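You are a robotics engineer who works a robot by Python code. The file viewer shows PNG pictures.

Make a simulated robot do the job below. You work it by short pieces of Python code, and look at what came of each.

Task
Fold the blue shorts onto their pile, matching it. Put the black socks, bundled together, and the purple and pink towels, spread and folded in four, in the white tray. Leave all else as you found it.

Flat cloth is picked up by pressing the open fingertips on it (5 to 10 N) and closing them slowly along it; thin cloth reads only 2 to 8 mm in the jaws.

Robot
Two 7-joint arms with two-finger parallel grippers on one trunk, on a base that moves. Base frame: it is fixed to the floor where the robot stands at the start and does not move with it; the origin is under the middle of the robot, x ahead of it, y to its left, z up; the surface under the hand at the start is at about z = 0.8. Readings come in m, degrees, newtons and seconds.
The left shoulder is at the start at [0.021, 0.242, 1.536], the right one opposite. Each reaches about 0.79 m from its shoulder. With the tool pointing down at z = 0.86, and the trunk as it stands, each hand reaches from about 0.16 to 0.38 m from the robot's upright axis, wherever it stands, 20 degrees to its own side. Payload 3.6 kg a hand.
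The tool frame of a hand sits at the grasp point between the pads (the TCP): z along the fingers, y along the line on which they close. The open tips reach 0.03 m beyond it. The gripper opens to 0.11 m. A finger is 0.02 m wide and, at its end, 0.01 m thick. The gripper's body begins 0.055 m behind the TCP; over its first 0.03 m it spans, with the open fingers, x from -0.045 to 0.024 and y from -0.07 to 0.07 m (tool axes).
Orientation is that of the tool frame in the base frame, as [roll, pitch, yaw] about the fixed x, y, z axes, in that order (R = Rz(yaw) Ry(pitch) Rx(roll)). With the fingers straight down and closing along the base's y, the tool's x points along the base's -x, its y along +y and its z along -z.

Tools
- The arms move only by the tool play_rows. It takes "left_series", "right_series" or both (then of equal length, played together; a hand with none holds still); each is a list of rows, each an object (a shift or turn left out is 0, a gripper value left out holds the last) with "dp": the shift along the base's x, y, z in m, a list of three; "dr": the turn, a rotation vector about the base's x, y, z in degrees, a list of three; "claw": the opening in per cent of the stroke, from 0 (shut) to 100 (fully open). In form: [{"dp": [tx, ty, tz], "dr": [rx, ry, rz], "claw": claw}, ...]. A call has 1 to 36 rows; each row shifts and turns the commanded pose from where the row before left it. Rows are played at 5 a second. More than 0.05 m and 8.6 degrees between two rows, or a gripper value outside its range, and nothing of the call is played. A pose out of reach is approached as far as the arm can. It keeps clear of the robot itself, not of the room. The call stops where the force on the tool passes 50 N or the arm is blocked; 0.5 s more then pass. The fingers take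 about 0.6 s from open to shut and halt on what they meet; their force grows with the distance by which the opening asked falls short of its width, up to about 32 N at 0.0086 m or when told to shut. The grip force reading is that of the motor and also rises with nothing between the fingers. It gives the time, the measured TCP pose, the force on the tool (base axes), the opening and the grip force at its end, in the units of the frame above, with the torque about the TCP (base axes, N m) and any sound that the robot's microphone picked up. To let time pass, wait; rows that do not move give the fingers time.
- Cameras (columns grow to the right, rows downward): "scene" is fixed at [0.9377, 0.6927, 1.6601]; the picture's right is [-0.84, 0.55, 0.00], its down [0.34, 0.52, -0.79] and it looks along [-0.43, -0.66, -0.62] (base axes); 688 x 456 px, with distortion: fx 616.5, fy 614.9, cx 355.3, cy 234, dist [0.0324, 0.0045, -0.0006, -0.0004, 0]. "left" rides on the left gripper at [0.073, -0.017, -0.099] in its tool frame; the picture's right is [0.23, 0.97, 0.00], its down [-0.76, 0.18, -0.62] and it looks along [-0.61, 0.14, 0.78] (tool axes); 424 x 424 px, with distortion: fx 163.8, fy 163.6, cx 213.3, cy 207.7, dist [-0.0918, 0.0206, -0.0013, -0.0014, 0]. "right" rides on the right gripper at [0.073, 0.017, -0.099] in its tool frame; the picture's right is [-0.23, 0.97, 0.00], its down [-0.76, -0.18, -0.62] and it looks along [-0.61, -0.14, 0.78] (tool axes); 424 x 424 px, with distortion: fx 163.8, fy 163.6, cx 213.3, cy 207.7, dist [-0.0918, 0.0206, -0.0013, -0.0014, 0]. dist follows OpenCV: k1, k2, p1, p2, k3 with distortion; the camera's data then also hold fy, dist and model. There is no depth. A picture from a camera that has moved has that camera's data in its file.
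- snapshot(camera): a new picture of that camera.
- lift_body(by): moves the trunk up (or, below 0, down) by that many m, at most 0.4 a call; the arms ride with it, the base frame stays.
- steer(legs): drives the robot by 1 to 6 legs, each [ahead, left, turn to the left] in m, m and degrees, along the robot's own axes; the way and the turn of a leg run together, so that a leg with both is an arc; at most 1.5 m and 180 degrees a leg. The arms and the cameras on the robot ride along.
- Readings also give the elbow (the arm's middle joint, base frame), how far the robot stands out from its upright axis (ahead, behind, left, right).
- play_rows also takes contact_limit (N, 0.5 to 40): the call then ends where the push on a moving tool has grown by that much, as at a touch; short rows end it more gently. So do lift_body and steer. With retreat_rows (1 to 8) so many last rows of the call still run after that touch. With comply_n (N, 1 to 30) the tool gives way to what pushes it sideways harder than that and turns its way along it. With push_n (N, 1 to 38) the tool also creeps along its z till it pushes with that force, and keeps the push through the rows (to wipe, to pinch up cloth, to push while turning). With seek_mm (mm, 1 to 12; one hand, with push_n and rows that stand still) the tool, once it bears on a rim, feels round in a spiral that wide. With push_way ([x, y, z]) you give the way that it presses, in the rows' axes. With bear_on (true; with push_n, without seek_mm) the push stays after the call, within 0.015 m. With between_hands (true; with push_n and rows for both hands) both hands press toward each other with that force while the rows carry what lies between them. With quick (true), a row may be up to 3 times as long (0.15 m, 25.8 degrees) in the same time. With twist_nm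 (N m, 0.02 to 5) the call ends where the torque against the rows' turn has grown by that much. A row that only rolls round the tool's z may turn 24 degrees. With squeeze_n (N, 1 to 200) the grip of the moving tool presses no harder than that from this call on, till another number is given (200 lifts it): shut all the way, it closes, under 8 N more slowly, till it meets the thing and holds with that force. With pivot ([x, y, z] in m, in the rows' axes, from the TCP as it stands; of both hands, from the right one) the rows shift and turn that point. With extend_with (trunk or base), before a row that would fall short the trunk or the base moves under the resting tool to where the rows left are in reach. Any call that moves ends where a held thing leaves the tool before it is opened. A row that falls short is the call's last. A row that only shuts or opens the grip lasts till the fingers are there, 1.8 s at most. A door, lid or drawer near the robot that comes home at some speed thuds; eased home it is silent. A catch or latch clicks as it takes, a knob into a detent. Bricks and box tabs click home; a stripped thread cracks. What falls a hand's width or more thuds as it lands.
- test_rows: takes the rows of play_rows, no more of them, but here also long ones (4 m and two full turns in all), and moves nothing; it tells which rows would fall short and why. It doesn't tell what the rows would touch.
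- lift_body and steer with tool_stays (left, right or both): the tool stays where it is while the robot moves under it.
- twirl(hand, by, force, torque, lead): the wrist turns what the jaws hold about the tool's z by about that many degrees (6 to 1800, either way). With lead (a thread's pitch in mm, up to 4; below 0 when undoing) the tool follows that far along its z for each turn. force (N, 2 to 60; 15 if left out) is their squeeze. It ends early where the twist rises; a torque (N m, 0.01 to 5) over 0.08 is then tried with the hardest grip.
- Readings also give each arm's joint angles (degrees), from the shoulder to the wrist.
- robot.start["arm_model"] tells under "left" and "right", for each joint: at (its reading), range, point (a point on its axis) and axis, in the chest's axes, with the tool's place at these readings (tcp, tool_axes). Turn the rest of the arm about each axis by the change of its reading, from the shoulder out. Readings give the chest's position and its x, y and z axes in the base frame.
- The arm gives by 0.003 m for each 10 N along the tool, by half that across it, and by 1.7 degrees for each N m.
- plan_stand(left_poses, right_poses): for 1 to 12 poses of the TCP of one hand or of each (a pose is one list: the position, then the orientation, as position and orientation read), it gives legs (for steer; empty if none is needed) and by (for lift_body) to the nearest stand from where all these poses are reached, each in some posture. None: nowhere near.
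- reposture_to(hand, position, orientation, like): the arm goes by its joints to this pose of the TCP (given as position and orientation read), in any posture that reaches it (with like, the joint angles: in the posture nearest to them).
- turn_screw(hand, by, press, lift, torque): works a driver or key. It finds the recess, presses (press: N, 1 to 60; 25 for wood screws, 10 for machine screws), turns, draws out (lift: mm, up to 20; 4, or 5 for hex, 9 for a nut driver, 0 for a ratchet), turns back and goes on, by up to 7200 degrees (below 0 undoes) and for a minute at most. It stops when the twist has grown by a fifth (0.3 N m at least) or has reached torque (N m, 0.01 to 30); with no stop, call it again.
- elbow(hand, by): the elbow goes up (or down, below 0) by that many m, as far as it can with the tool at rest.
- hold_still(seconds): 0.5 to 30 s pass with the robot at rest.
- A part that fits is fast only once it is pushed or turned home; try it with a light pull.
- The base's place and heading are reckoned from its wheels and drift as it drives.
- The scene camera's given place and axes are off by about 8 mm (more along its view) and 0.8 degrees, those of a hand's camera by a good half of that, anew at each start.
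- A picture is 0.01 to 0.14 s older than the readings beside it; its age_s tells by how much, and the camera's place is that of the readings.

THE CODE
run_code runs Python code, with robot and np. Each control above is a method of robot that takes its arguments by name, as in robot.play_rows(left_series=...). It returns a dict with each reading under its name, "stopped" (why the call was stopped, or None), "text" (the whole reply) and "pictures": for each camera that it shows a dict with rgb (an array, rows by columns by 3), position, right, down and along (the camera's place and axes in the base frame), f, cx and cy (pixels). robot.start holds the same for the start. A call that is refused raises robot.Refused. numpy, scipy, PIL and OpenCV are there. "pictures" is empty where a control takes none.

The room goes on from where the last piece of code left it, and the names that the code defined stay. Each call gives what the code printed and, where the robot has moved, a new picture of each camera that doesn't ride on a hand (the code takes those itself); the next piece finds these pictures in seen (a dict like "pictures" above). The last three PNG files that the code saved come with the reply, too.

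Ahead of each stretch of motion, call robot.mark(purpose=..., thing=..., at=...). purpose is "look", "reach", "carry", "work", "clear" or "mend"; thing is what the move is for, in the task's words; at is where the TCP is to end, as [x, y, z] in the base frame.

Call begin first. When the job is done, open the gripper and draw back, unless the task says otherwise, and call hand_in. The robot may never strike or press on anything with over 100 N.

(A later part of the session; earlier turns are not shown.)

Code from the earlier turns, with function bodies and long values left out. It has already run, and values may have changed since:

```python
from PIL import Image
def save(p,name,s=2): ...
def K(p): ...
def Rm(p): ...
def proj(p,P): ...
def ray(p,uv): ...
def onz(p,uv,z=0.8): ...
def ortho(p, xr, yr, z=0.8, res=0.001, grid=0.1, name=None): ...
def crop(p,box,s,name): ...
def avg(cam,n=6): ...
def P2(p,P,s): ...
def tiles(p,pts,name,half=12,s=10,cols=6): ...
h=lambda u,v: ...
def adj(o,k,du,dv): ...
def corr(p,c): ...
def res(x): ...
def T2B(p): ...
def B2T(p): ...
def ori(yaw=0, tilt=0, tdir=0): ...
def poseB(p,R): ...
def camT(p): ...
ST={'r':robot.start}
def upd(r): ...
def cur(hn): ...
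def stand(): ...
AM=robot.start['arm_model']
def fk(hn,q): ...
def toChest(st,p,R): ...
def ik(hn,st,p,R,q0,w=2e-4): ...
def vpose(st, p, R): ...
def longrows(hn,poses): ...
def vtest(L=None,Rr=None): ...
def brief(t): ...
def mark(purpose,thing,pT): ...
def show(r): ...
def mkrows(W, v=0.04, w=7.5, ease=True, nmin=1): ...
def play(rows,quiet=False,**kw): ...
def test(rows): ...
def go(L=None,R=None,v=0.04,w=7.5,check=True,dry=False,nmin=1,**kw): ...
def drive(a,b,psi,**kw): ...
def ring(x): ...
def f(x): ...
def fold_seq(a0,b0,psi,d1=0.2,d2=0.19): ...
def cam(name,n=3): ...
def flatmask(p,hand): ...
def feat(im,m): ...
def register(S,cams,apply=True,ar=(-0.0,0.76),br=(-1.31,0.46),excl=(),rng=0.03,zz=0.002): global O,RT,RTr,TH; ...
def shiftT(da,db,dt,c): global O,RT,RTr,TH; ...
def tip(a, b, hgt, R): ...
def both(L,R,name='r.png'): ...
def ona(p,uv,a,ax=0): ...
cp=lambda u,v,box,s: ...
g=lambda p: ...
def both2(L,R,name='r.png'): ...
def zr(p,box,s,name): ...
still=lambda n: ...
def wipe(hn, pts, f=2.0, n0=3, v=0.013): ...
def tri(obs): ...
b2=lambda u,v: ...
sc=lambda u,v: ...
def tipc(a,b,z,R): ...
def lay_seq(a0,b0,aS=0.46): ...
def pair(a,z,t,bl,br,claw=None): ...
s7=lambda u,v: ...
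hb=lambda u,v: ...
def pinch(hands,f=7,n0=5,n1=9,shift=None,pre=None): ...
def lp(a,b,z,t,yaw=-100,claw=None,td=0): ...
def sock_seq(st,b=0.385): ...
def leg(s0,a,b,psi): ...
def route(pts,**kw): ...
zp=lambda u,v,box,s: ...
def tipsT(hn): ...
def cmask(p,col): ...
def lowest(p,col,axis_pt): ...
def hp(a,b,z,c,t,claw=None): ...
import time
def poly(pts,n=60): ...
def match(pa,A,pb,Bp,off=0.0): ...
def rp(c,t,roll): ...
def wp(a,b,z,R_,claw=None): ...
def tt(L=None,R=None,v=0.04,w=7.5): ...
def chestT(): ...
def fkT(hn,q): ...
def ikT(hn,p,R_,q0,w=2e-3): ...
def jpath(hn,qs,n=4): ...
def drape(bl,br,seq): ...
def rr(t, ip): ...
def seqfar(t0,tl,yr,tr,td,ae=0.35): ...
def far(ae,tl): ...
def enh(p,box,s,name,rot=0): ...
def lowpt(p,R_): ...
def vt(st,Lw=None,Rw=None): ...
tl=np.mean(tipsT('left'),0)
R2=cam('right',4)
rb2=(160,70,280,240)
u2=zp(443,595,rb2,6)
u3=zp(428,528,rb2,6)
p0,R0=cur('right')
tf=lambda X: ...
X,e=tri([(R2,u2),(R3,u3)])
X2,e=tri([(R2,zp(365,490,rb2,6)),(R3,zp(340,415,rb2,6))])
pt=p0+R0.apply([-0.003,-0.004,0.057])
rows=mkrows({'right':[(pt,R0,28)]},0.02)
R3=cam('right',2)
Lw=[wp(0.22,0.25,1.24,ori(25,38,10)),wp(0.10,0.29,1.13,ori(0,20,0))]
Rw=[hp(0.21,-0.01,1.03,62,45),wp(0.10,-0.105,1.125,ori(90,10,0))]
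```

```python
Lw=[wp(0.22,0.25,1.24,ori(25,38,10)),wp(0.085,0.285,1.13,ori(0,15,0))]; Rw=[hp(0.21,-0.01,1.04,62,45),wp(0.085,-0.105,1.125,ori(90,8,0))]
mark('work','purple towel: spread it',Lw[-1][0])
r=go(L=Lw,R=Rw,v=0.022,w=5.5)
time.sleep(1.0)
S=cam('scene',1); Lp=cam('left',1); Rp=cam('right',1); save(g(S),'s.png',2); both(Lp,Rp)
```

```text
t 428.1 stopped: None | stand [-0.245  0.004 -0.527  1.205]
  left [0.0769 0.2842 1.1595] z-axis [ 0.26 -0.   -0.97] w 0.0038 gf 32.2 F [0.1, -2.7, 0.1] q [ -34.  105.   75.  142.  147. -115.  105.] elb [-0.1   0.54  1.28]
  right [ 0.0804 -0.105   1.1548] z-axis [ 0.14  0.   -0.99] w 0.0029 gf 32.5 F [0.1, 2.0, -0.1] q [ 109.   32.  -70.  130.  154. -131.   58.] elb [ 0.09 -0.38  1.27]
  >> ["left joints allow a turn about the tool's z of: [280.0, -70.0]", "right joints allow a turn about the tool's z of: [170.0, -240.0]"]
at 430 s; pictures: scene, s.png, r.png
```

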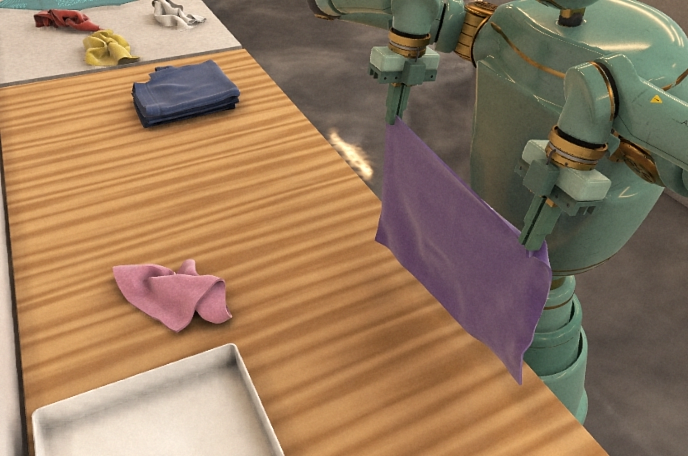

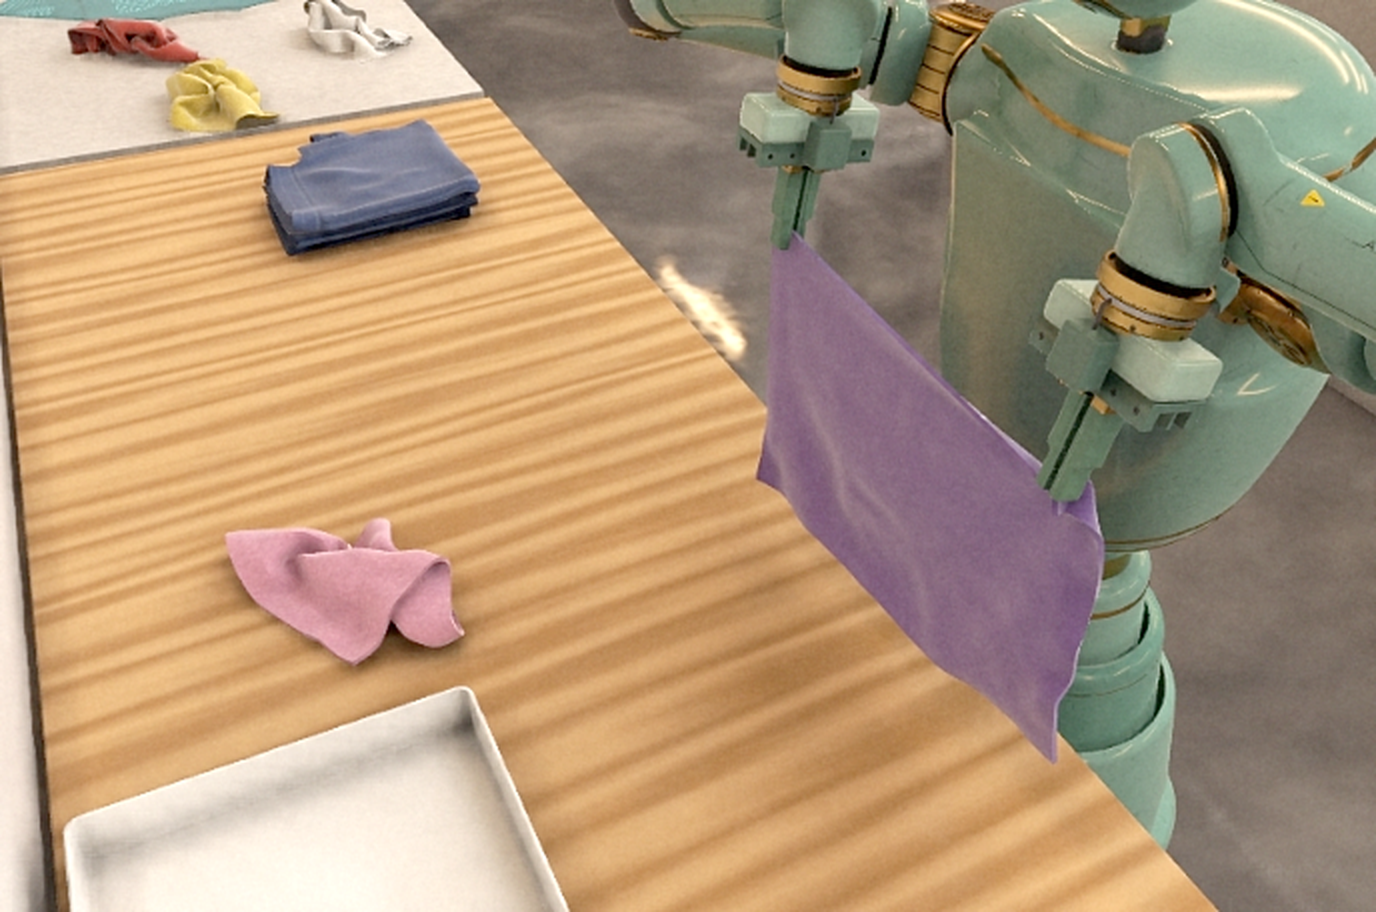

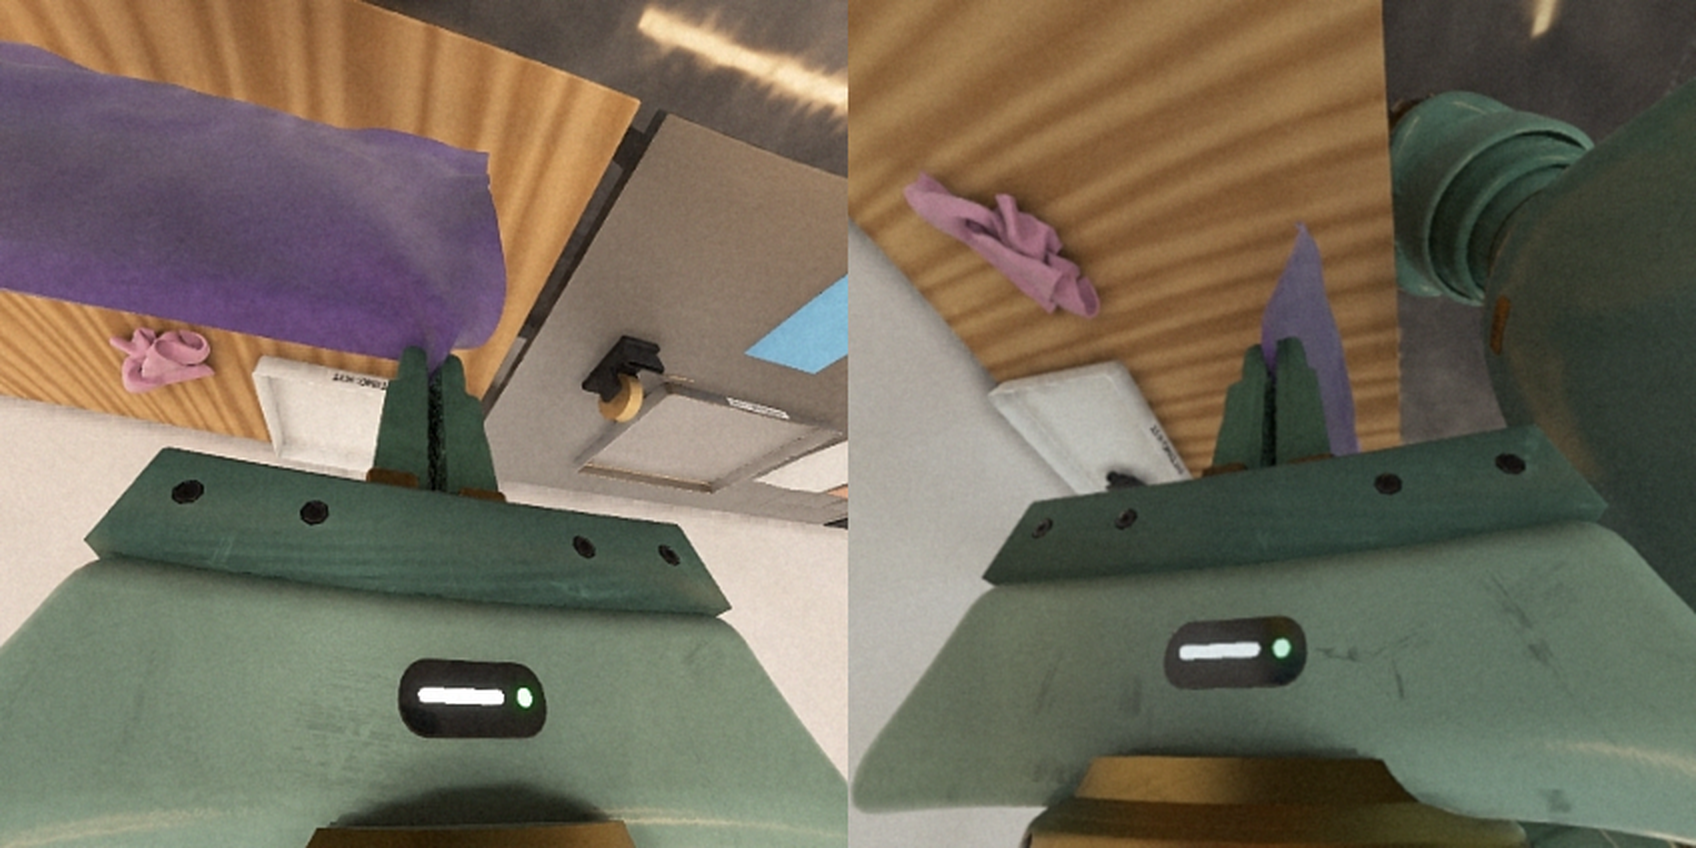

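```python
def far2(ae,tr):
    L2=[];R2=[]
    for a,z,f in ((0.10,1.085,0.1),(0.18,1.01,0.35),(0.265,0.925,0.6),(ae-0.035,0.855,0.85),(ae,0.812,1)):
        L2.append(wp(a+0.012*f,0.283,z,ori(0,15-10*f,0))); R2.append(wp(a,-0.104,z,ori(90,8+(tr-8)*f,0)))
    return L2,R2
for ae,tr in ((0.375,-5),(0.37,-3),(0.37,0),(0.365,0),(0.365,3),(0.36,3)):
    Lw,Rw=far2(ae,tr); t=tt(L=Lw,R=Rw,v=0.028); print(ae,tr,brief(t))
    if 'every row' in t: break
mark('work','purple towel: spread it on the table',Lw[-1][0])
r=go(L=Lw,R=Rw,v=0.028)
S=cam('scene',1); Lp=cam('left',1); Rp=cam('right',1); save(g(S),'s.png',2); both(Lp,Rp)
```

```text
0.375 -5 l row 14, 15, 16, 17 (1 is at the shoulder) 0.017/0.0 | r row 16, 17 the arm is stretched 0.005/0.0
0.37 -3 l row 14, 15, 16, 17 (1 is at the shoulder) 0.014/0.0 | r row 17 the arm is stretched 0.004/0.0
0.37 0 l row 14, 15, 16, 17 (1 is at the shoulder) 0.014/0.0
0.365 0 l row 14, 15, 16, 17 (1 is at the shoulder) 0.011/0.0
0.365 3 l row 14, 15, 16, 17 (1 is at the shoulder) 0.011/0.0
0.36 3 l row 14, 15, 16, 17 (1 is at the shoulder) 0.008/0.0
Traceback (most recent call last):
  File "code148", line 11, in <module>
    r=go(L=Lw,R=Rw,v=0.028)
  File "code15", line 57, in go
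    if 'every row' not in t: raise Exception('not played: '+t)
                             ^^^^^^^^^^^^^^^^^^^^^^^^^^^^^^^^^
Exception: not played: left hand would fall short: row 14, 15, 16, 17 (row 14: joint 1, 2 at its end (1 is at the shoulder); short by 0.008 m and 0.0 degrees; another posture of the arm reaches the last pose; with extend_with the robot looks for a place from which the rows are in reach)
at 431 s; pictures: scene
```

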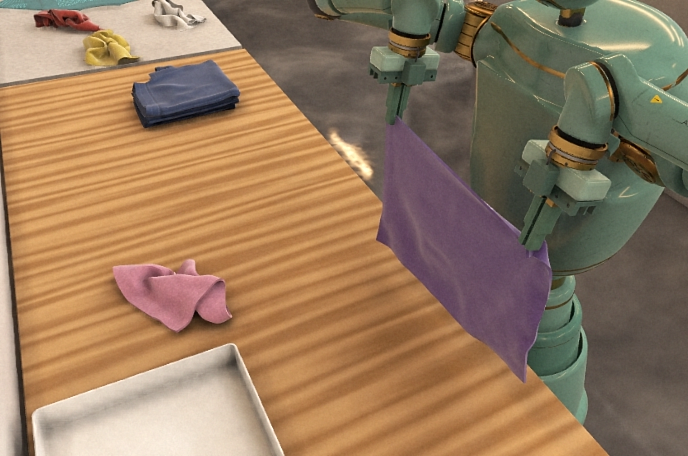

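```python
def far2(ae,tl,zl=0.814):
    L2=[];R2=[]
    for a,z,f in ((0.10,1.085,0.1),(0.18,1.01,0.35),(0.265,0.925,0.6),(ae-0.035,0.855,0.85),(ae,0.812,1)):
        L2.append(wp(a+0.012*f,0.283,z+(zl-0.812)*f,ori(0,15+(tl-15)*f**1.3,0))); R2.append(wp(a,-0.104,z,ori(90,8-8*f,0)))
    return L2,R2
for tl,zl in ((30,0.814),(38,0.814),(45,0.816),(50,0.82),(50,0.83)):
    Lw,Rw=far2(0.37,tl,zl); t=tt(L=Lw,R=Rw,v=0.028); print(tl,zl,t[:200])
```

```text
30 0.814 left hand would fall short: row 15, 16, 17 (row 15: joint 1, 2 at its end (1 is at the shoulder); short by 0.004 m and 0.0 degrees; another posture of the arm reaches the last pose; with extend_with t
38 0.814 left hand would fall short: row 16, 17 (row 16: joint 1, 2 at its end (1 is at the shoulder); short by 0.029 m and 2.0 degrees; another posture of the arm reaches the last pose; with extend_with the r
45 0.816 left hand would fall short: row 15, 16, 17 (row 15: joint 1, 2 at its end (1 is at the shoulder); short by 0.004 m and 0.0 degrees; another posture of the arm reaches the last pose; with extend_with t
50 0.82 left hand would fall short: row 3, 16, 17 (row 3: joint 4 at its end (1 is at the shoulder); short by 0.025 m and 2.0 degrees; another posture of the arm reaches the last pose; with extend_with the ro
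50 0.83 left hand would fall short: row 3, 17 (row 3: joint 4 at its end (1 is at the shoulder); short by 0.025 m and 2.0 degrees; another posture of the arm reaches the last pose; with extend_with the robot
at 431 s; pictures: scene
```

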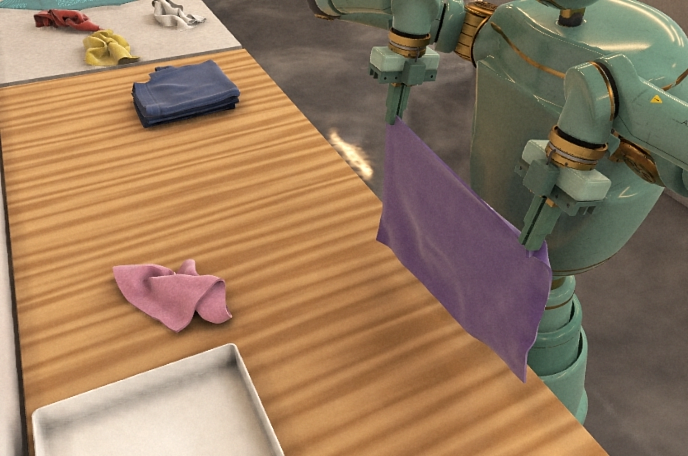

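```python
def jac(hn,q):
    t0,M0,_=fkT(hn,q); J=[]
    for i in range(7):
        qq=np.array(q,float); qq[i]+=0.05; t,M,_=fkT(hn,qq); J.append(np.r_[t-t0,0.2*(M*M0.inv()).as_rotvec()]/0.05)
    return np.array(J).T
def selfm(hn,p,R_,q,sg,n=60,st=4):
    rg=np.array(AM[hn]['range']); out=[]; prev=None; q=np.array(q,float)
    for k in range(n):
        for _ in range(4):
            t,M,_p=fkT(hn,q); q=q-np.linalg.pinv(jac(hn,q))@np.r_[t-p,0.2*(M*R_.inv()).as_rotvec()]
        if (q<rg[:,0]).any() or (q>rg[:,1]).any(): break
        out.append((q.round(),fkT(hn,q)[2][3].round(2)))
        v=np.linalg.svd(jac(hn,q))[2][-1]; v=v*np.sign(v@prev) if prev is not None else v*np.sign(v[0])*sg; prev=v; q=q+st*v
    return out
q=ST['r']['left_joint angles']; p,R_=cur('left')
for sg in (1,-1):
    o=selfm('left',p,R_,q,sg,n=90)
    for a in o[::8]+o[-1:]: print(sg,a)
```

```text
1 (array([ -34.,  105.,   75.,  142.,  147., -115.,  105.]), array([-0.1 ,  0.54,  1.28]))
1 (array([ -14.,  108.,   53.,  142.,  144., -106.,   98.]), array([-0.12,  0.53,  1.31]))
1 (array([  3., 115.,  32., 142., 142., -94.,  89.]), array([-0.14,  0.52,  1.35]))
1 (array([ 14., 127.,  16., 142., 141., -77.,  76.]), array([-0.17,  0.49,  1.4 ]))
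1 (array([ 19., 143.,   6., 142., 146., -60.,  59.]), array([-0.2 ,  0.43,  1.46]))
1 (array([ 19., 145.,   5., 142., 147., -58.,  56.]), array([-0.2 ,  0.42,  1.46]))
-1 (array([ -34.,  105.,   75.,  142.,  147., -115.,  105.]), array([-0.1 ,  0.54,  1.28]))
-1 (array([ -55.,  105.,   97.,  142.,  151., -123.,  112.]), array([-0.08,  0.54,  1.26]))
-1 (array([ -65.,  105.,  108.,  142.,  153., -128.,  115.]), array([-0.07,  0.54,  1.24]))
at 431 s; pictures: none, as the robot has not moved
```

```python
for ae in (0.335,0.325,0.315):
    for tl in (25,35):
        Lw,Rw=far2(ae,tl); Lw[1:3]=[wp(0.165,0.283,1.01,ori(0,17,0)),wp(0.24,0.283,0.925,ori(0,21,0))]; print(ae,tl,brief(tt(L=Lw,v=0.028)))
def pp(c,th,s,z,t=0,claw=None):
    # both hands on a line through c; th = compass from the right hand to the left one; fingers lean by t toward th-90
    u=np.array([np.cos(np.radians(th)),np.sin(np.radians(th))])*s/2
    return wp(c[0]+u[0],c[1]+u[1],z,ori(th-180,t,th-90),claw),wp(c[0]-u[0],c[1]-u[1],z,ori(th,t,th-90),claw)
def pseq(lst):
    o=[pp(*a) for a in lst]; return [a[0] for a in o],[a[1] for a in o]
for a0,b0 in ((-0.19,0.004),(-0.20,0.004)):
    st=(a0,b0,0,1.205)
    _,Rw=pseq([((0.24,0.09),0,0.22,0.90),((0.24,0.09),0,0.22,0.80),((0.24,0.09),0,0.22,1.05),((0.32,0.07),45,0.22,1.06,10),((0.40,0.05),90,0.22,1.04,20),((0.28,0.05),90,0.22,0.92,35),((0.165,0.05),90,0.22,0.817,40),((0.27,0.05),45,0.15,0.92,10),((0.27,0.05),0,0.15,0.80)])
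    print(st,vt(st,None,Rw))
```

```text
0.335 25 l row 15, 16 (1 is at the shoulder) 0.013/0.0
0.335 35 l row 15, 16 (1 is at the shoulder) 0.011/1.0
0.325 25 l row 15, 16 (1 is at the shoulder) 0.007/0.0
0.325 35 l row 15, 16 (1 is at the shoulder) 0.007/0.0
0.315 25 l row 16 (1 is at the shoulder) 0.014/0.0
0.315 35 l row 15, 16 (1 is at the shoulder) 0.003/0.0
(-0.19, 0.004, 0, 1.205) r row 7  meet the robot's body 0.011/0.0
(-0.2, 0.004, 0, 1.205) every row is in reach
at 431 s; pictures: scene
```

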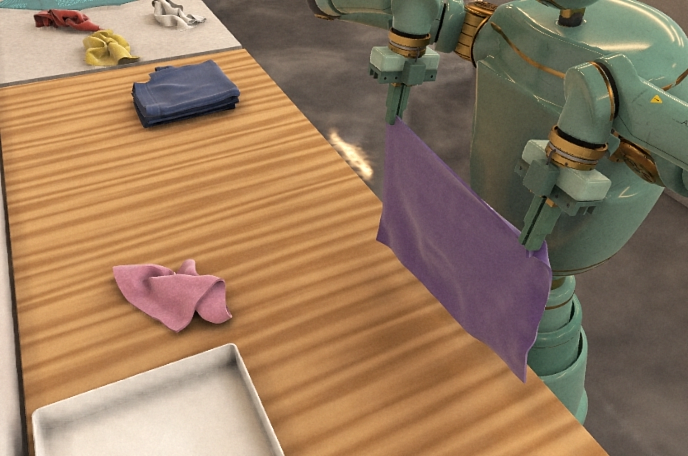

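```python
print(ST['r']['trunk travel left (down, up)'])
for b1,b2 in ((0.38,0.38),(0.42,0.40),(0.45,0.36),(0.42,0.30)):
  for a1,t1 in ((0.085,15),(0.085,0),(0.11,10)):
    Lw=[wp(a1,b1,1.11,ori(0,t1,0)),wp(0.18,(2*b1+b2)/3,1.01,ori(0,12,0)),wp(0.27,(b1+2*b2)/3,0.925,ori(0,9,0)),wp(0.38,b2,0.812,ori(0,5,0))]
    print(b1,b2,a1,t1,brief(tt(L=Lw,v=0.028)))
for dz in (0.06,0.10,0.14):
    Lw,Rw=far2(0.37,25); st=(stand()[0]+0.15*dz,0.004,-0.5,1.205-dz); print(dz,vt(st,Lw[2:],Rw[2:]))
```

```text
[-0.318, 0.445]
0.38 0.38 0.085 15 every row is in reach
0.38 0.38 0.085 0 l row 18, 19, 20 (1 is at the shoulder) 0.018/1.0
0.38 0.38 0.11 10 l row 18, 19, 20 (1 is at the shoulder) 0.019/1.0
0.42 0.4 0.085 15 every row is in reach
0.42 0.4 0.085 0 l row 19, 20, 21 (1 is at the shoulder) 0.017/0.0
0.42 0.4 0.11 10 every row is in reach
0.45 0.36 0.085 15 every row is in reach
0.45 0.36 0.085 0 every row is in reach
0.45 0.36 0.11 10 every row is in reach
0.42 0.3 0.085 15 every row is in reach
0.42 0.3 0.085 0 l row 19, 20, 21, 22 (1 is at the shoulder) 0.004/0.0
0.42 0.3 0.11 10 every row is in reach
0.06 every row is in reach
0.1 every row is in reach
0.14 every row is in reach
at 431 s; pictures: scene
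```

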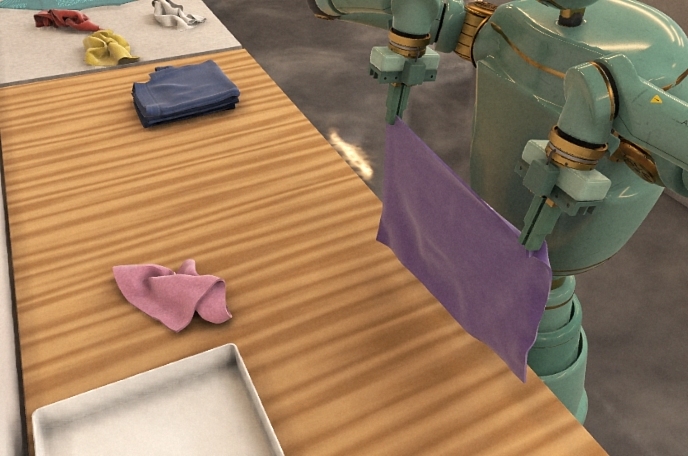

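```python
def far3(b1,b2,ae,tr,td):
    L2=[wp(0.085,b1,1.11,ori(0,15,0))];R2=[wp(0.085,b1-0.387,1.107,ori(90,8,0))]
    for a,z,f in ((0.115,1.065,0.15),(0.185,1.005,0.35),(0.265,0.925,0.6),(ae-0.035,0.855,0.85),(ae,0.812,1)):
        b=b2+(b1-b2)*max(0,1-f/0.3)*0.6
        L2.append(wp(a+0.012*f,b,z,ori(0,15-10*f,0))); R2.append(wp(a,b-0.387,z,ori(90,8+(tr-8)*f,td*f)))
    return L2,R2
for b1,b2 in ((0.385,0.385),(0.40,0.36),(0.41,0.34),(0.42,0.33)):
    for tr,td in ((8,80),(14,70)):
        Lw,Rw=far3(b1,b2,0.368,tr,td); print(b1,b2,tr,td,brief(tt(L=Lw,R=Rw,v=0.028)))
st=stand()
for bm in (0.18,0.14):
    _,Rw=pseq([((0.24,bm),0,0.22,0.90),((0.24,bm),0,0.22,0.80),((0.24,bm),0,0.22,1.05),((0.32,bm-0.03),45,0.22,1.06,10),((0.40,0.1),90,0.22,1.04,20),((0.28,0.1),90,0.22,0.92,35),((0.155,0.1),90,0.22,0.817,45),((0.27,0.1),45,0.15,0.92,10),((0.27,0.1),0,0.15,0.80)])
    print(bm,vt(st,None,Rw))
```

```text
0.385 0.385 8 80 r row 20 the arm is stretched 0.008/0.0
0.385 0.385 14 70 every row is in reach
0.4 0.36 8 80 every row is in reach
0.4 0.36 14 70 every row is in reach
0.41 0.34 8 80 every row is in reach
0.41 0.34 14 70 every row is in reach
0.42 0.33 8 80 every row is in reach
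0.42 0.33 14 70 every row is in reach
0.18 every row is in reach
0.14 every row is in reach
at 431 s; pictures: scene
```

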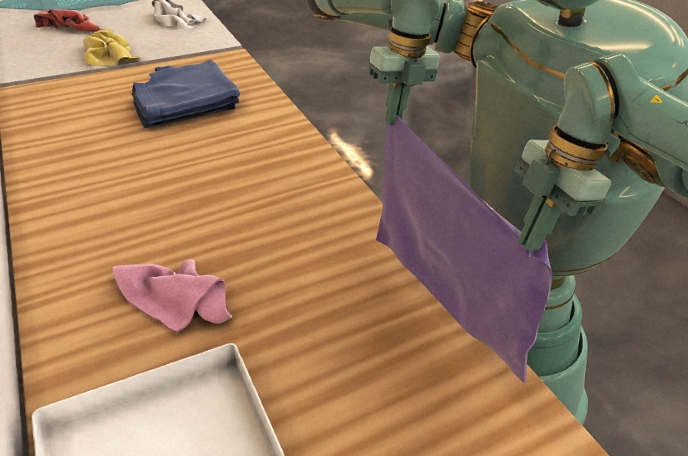

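```python
Lw,Rw=far3(0.40,0.37,0.368,10,80)
Rw=[(p+[0,0.003,0],R_,c) for p,R_,c in Rw]
mark('work','purple towel: spread it on the table',Lw[-1][0])
r=go(L=Lw,R=Rw,v=0.024)
S=cam('scene',1); Lp=cam('left',1); Rp=cam('right',1); save(g(S),'s.png',2); both(Lp,Rp)
```

```text
t 437.4 stopped: None | stand [-0.245  0.004 -0.527  1.204]
  left [0.3774 0.3699 0.8419] z-axis [ 0.09  0.01 -1.  ] w 0.0035 gf 32.1 F [-0.3, -0.3, 0.2] q [  62.   25.  -31.   44.   71. -103.   34.] elb [0.07 0.36 1.05]
  right [ 0.3673 -0.019   0.8413] z-axis [ 0.03  0.17 -0.99] w 0.0029 gf 32.5 F [-0.5, -0.2, 1.6] q [ 75. -12. -54.  16.  79. -88. -41.] elb [ 0.1  -0.15  1.1 ]
  >> ["left joints allow a turn about the tool's z of: [200.0, -140.0]", "right joints allow a turn about the tool's z of: [220.0, -130.0]"]
at 438 s; pictures: scene, s.png, r.png
```

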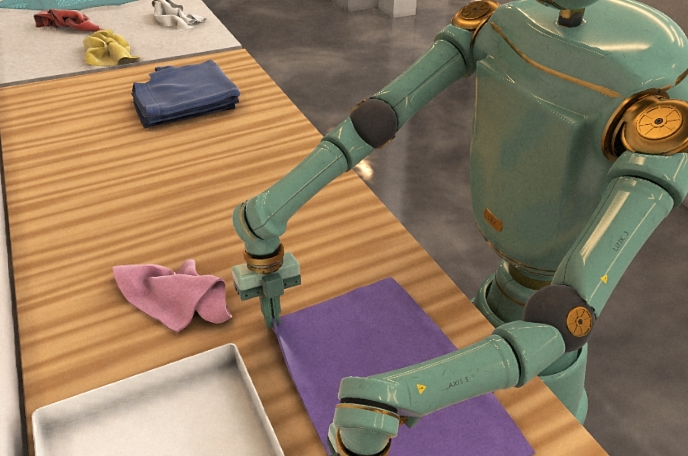

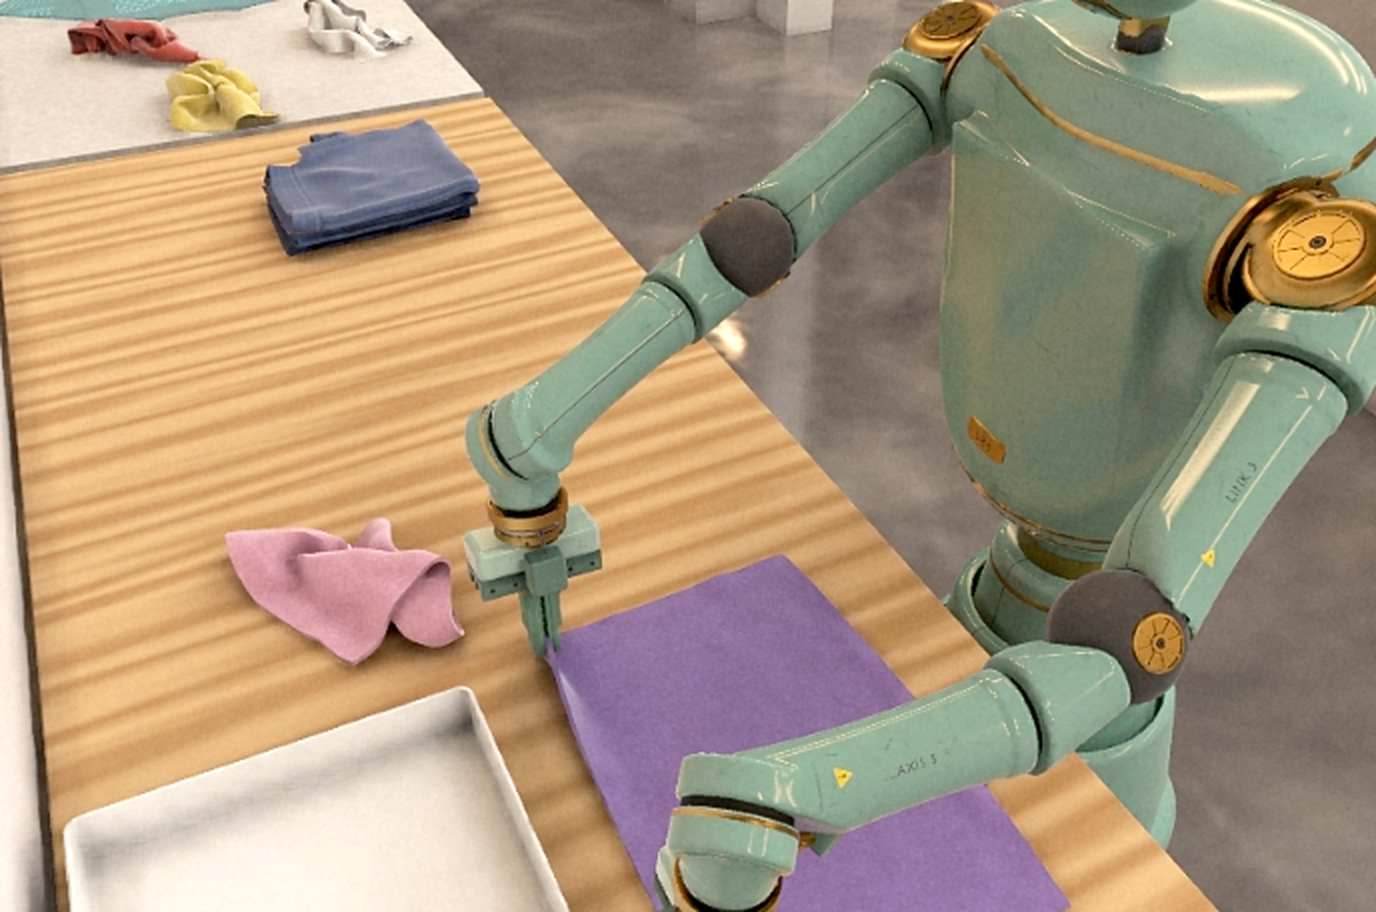

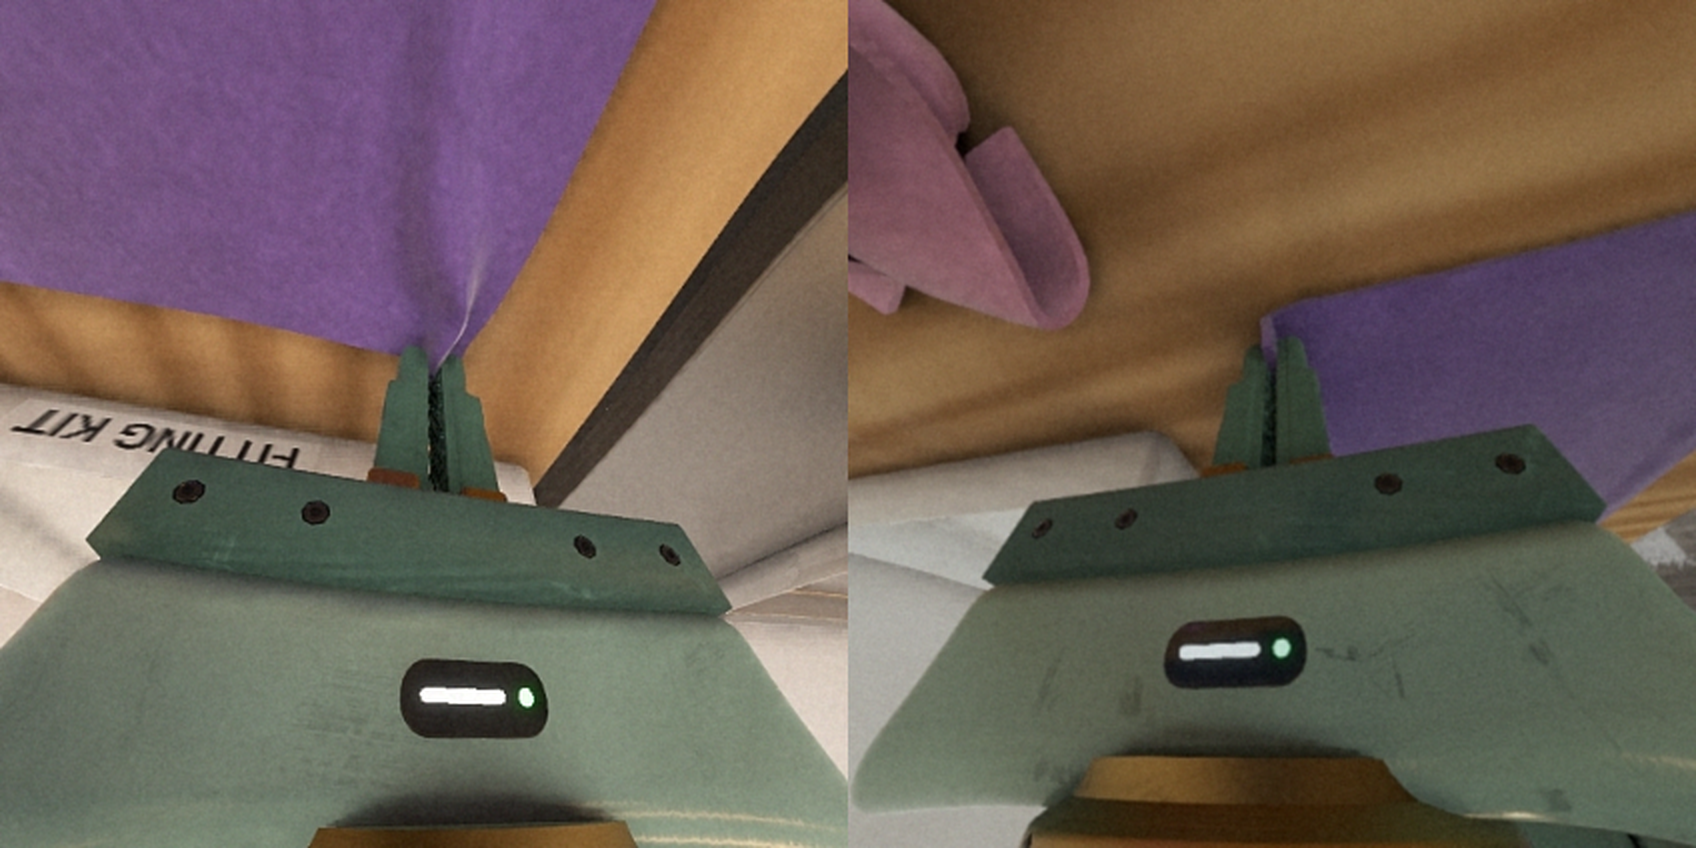

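```python
pl,Rl=cur('left'); pr,Rr_=cur('right')
Lw=[(pl+[0.001,0.004,0.002],Rl,30),(pl+[0.0,0.008,0.04],Rl,36)]
Rw=[(pr+[0.001,0,0.004],Rr_,30),(pr+[-0.002,-0.004,0.045],Rr_,36)]
mark('clear','purple towel: let it lie spread',Lw[-1][0])
r=go(L=Lw,R=Rw,v=0.02,nmin=5,quiet=True)
a_,b_=pp((0.235,0.18),0,0.22,0.93,0,36)
Lw=[wp(0.36,0.29,0.915,ori(-90,2,0),36),a_]; Rw=[wp(0.24,0.05,0.915,ori(45,5,80),36),b_]
L9,R9=pseq([((0.24,0.18),0,0.22,0.80),((0.24,0.18),0,0.22,1.05),((0.32,0.15),45,0.22,1.06,10),((0.40,0.12),90,0.22,1.04,20),((0.28,0.12),90,0.22,0.92,35),((0.155,0.12),90,0.22,0.817,45)])
print(vt(stand(),Lw+L9,Rw+R9))
mark('reach','middle line of the purple towel',tipc(0.345,0.18,0.815,a_[1]))
r=go(L=Lw,R=Rw,v=0.04,w=8.3)
S=cam('scene',2); Lp=cam('left',3); Rp=cam('right',3); save(g(S),'s.png',2); both(Lp,Rp)
ims=[ortho(p,(-0.02,0.5),(-0.12,0.48),0.802,0.001,0.05) for p in (g(S),g(Lp),g(Rp))]; Image.fromarray(np.hstack(ims)).save('o.png')
```

```text
every row is in reach
t 444.2 stopped: None | stand [-0.245  0.004 -0.527  1.204]
  left [0.3451 0.1796 0.9597] z-axis [-0.  0. -1.] w 0.0386 gf 0.0 F [0.2, 0.0, 0.1] q [  68.   16.  -41.   68.  102. -143.  -92.] elb [0.1  0.31 1.07]
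  right [0.1252 0.1798 0.9594] z-axis [ 0.01 -0.   -1.  ] w 0.0403 gf 0.0 F [-0.1, -0.5, 0.1] q [  77.  -21.  -79.   71.  109. -125.  132.] elb [ 0.08 -0.1   1.11]
  >> ["left joints allow a turn about the tool's z of: [10.0, -270.0]", "right joints allow a turn about the tool's z of: [20.0, -210.0]"]
at 444 s; pictures: scene, s.png, r.png, o.png
```

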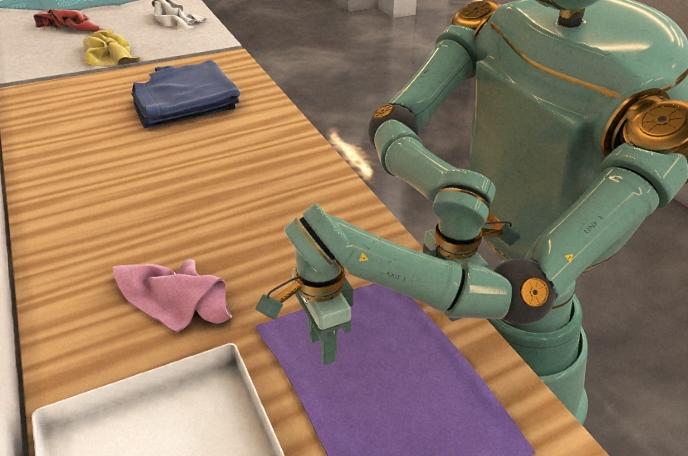

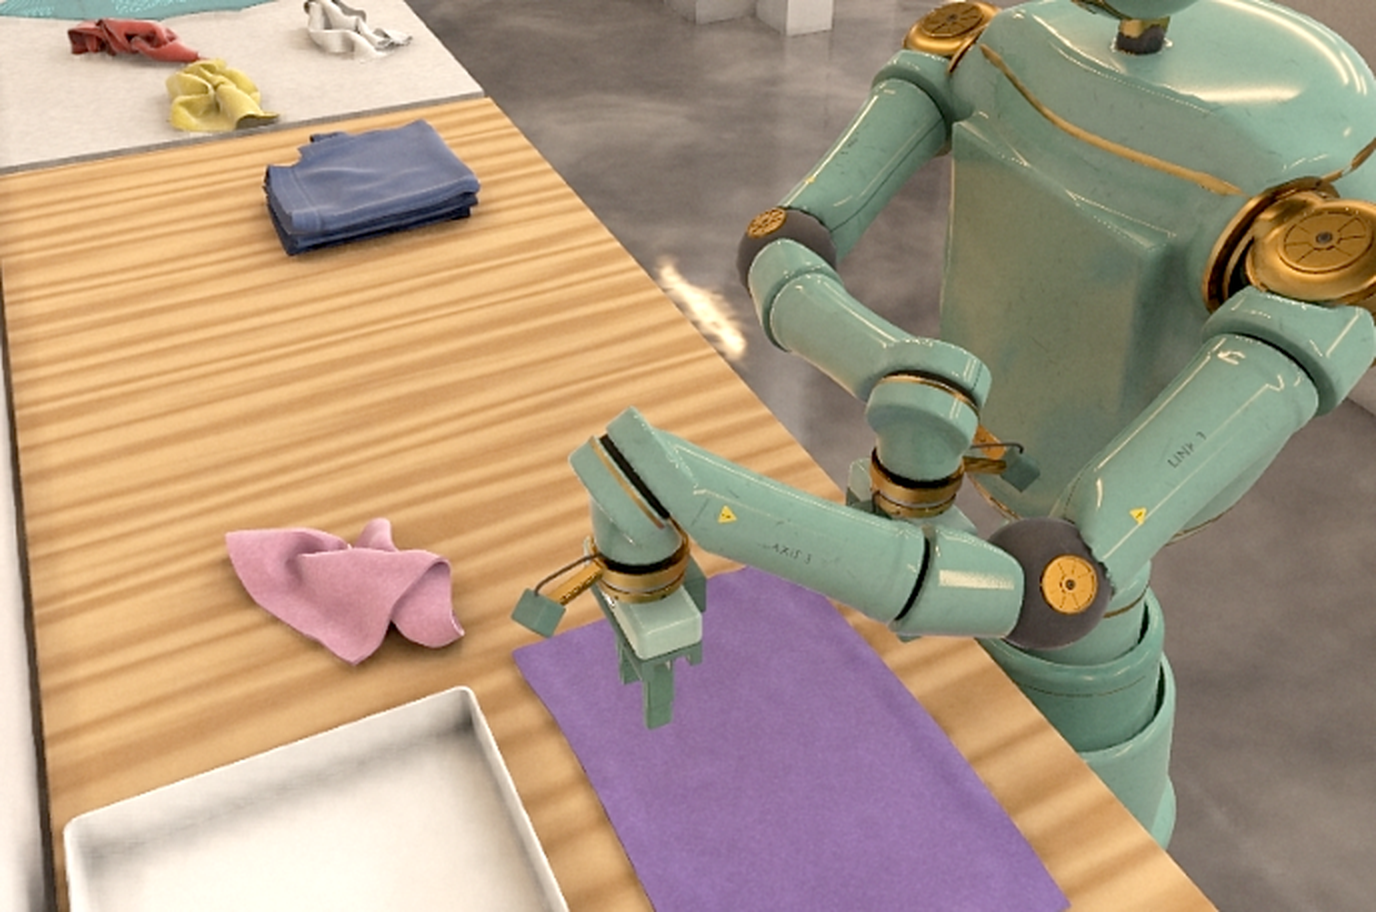

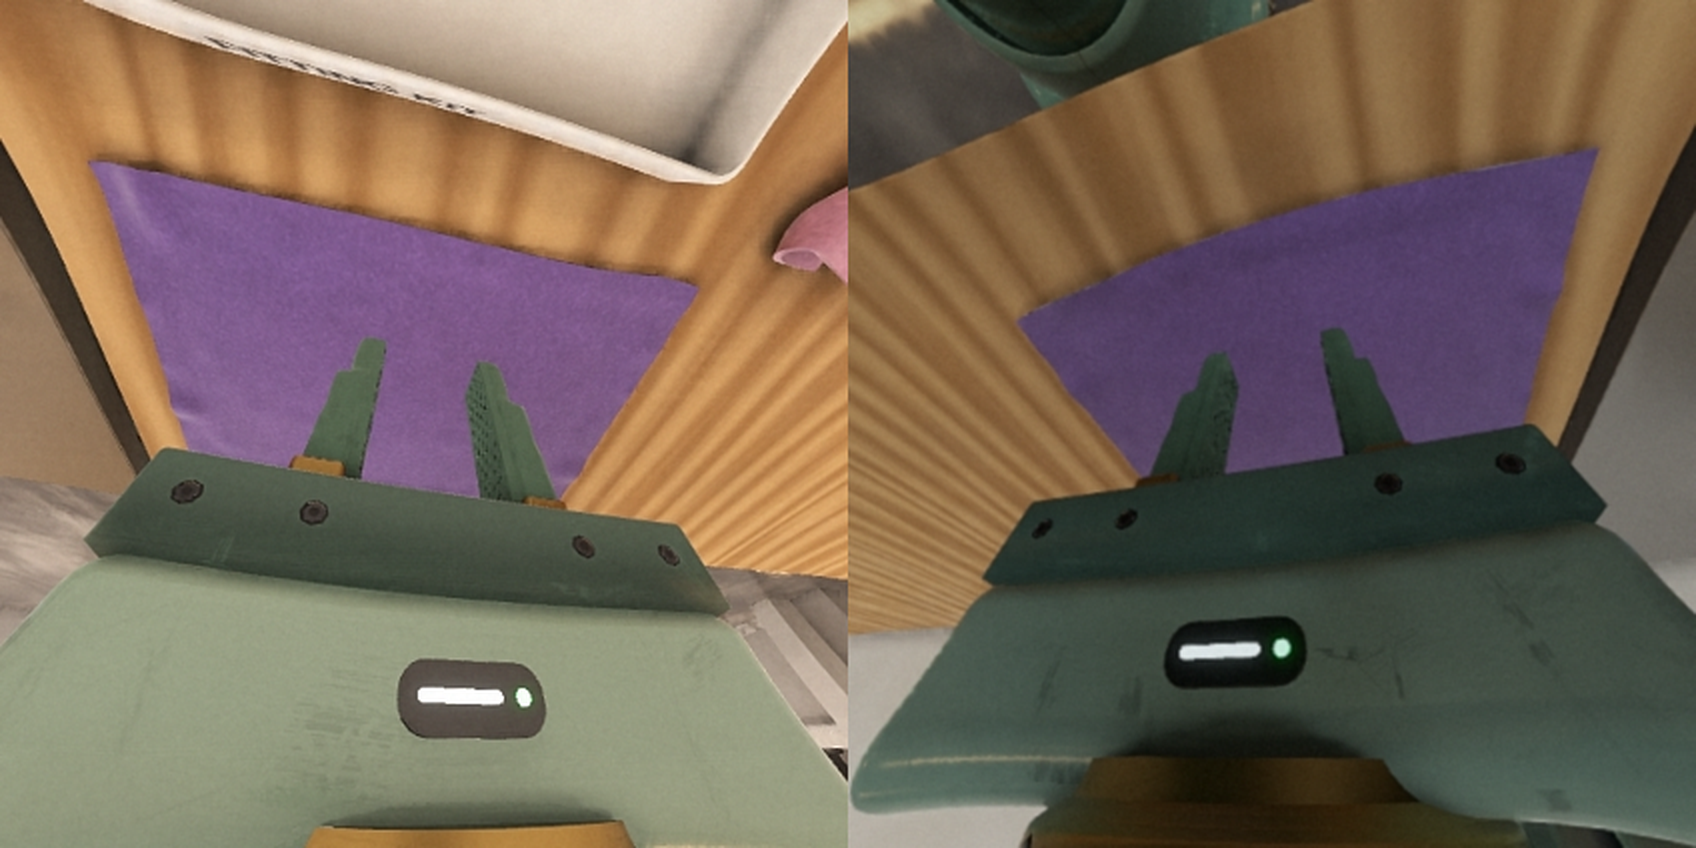

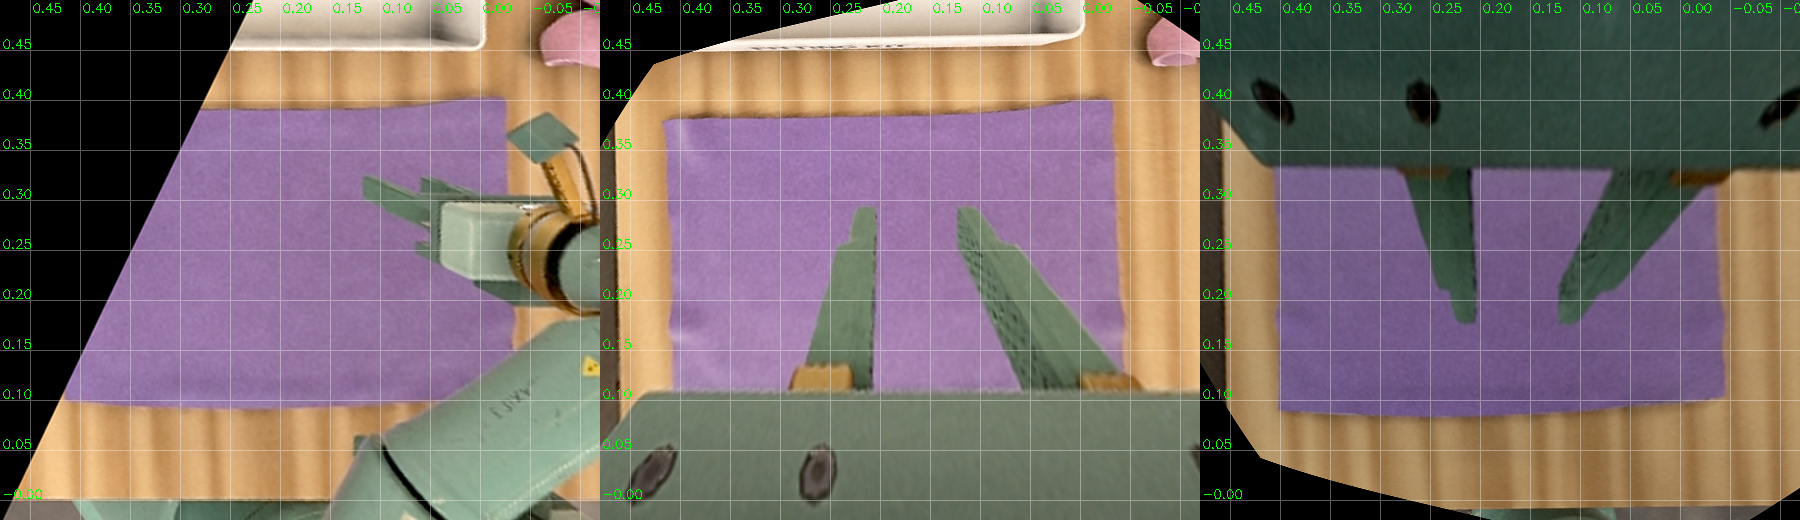

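```python
cf=onz(Lp,[h(89,160),h(700,288)],0.802); cn=onz(Rp,[h(1597-848,149),h(1018-848,320)],0.802); print(cf,cn,np.linalg.norm(cf[0]-cf[1]),np.linalg.norm(cn[0]-cn[1]))
print('scene',onz(S,[h(513,652),h(1070,905)],0.802))
mf=cf.mean(0); mn=cn.mean(0); u=(mf-mn)/np.linalg.norm(mf-mn); ang=np.degrees(np.arctan2(u[1],u[0])); print(mf,mn,ang)
PL=mf-0.045*u; PR=mn+0.032*u
Lw=[wp(PL[0],PL[1],0.816,ori(-180+ang,0,0),36)]; Rw=[wp(PR[0],PR[1],0.816,ori(ang,0,0),36)]
mark('reach','middle line of the purple towel',Lw[-1][0])
r=go(L=Lw,R=Rw,v=0.035,quiet=True)
mark('work','purple towel: pinch its middle line',tipc(PL[0],PL[1],0.80,ori(-90,0,0)))
r=pinch(['left','right'],7)
Lp=cam('left',1); Rp=cam('right',1); both(Lp,Rp)
```

```text
[[ 0.3797  0.4168  0.802 ]
 [ 0.4004 -0.0319  0.802 ]] [[ 0.0908  0.4012  0.802 ]
 [ 0.1039 -0.0419  0.802 ]] 0.44923430002926307 0.4433315376848728
scene [[ 0.4011 -0.0229  0.802 ]
 [ 0.1007  0.4146  0.802 ]]
[0.39   0.1924 0.802 ] [0.0974 0.1797 0.802 ] 2.5001048571349105
t 454.0 stopped: None | stand [-0.245  0.004 -0.527  1.204]
  left [0.3445 0.1898 0.8334] z-axis [-0. -0. -1.] w 0.0061 gf 4.0 F [-0.2, 0.3, 7.0] q [  58.   13.  -41.   57.   77. -116. -114.] elb [0.08 0.29 1.02]
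  right [0.129  0.1811 0.8323] z-axis [ 0.    0.01 -1.  ] w 0.007 gf 4.6 F [0.8, -0.2, 6.0] q [  63.  -22.  -84.   58.   87. -107.  110.] elb [ 0.05 -0.1   1.05]
  >> ["left joints allow a turn about the tool's z of: [50.0, -30.0]", "right joints allow a turn about the tool's z of: [60.0, -280.0]"]
at 454 s; pictures: scene, r.png
```

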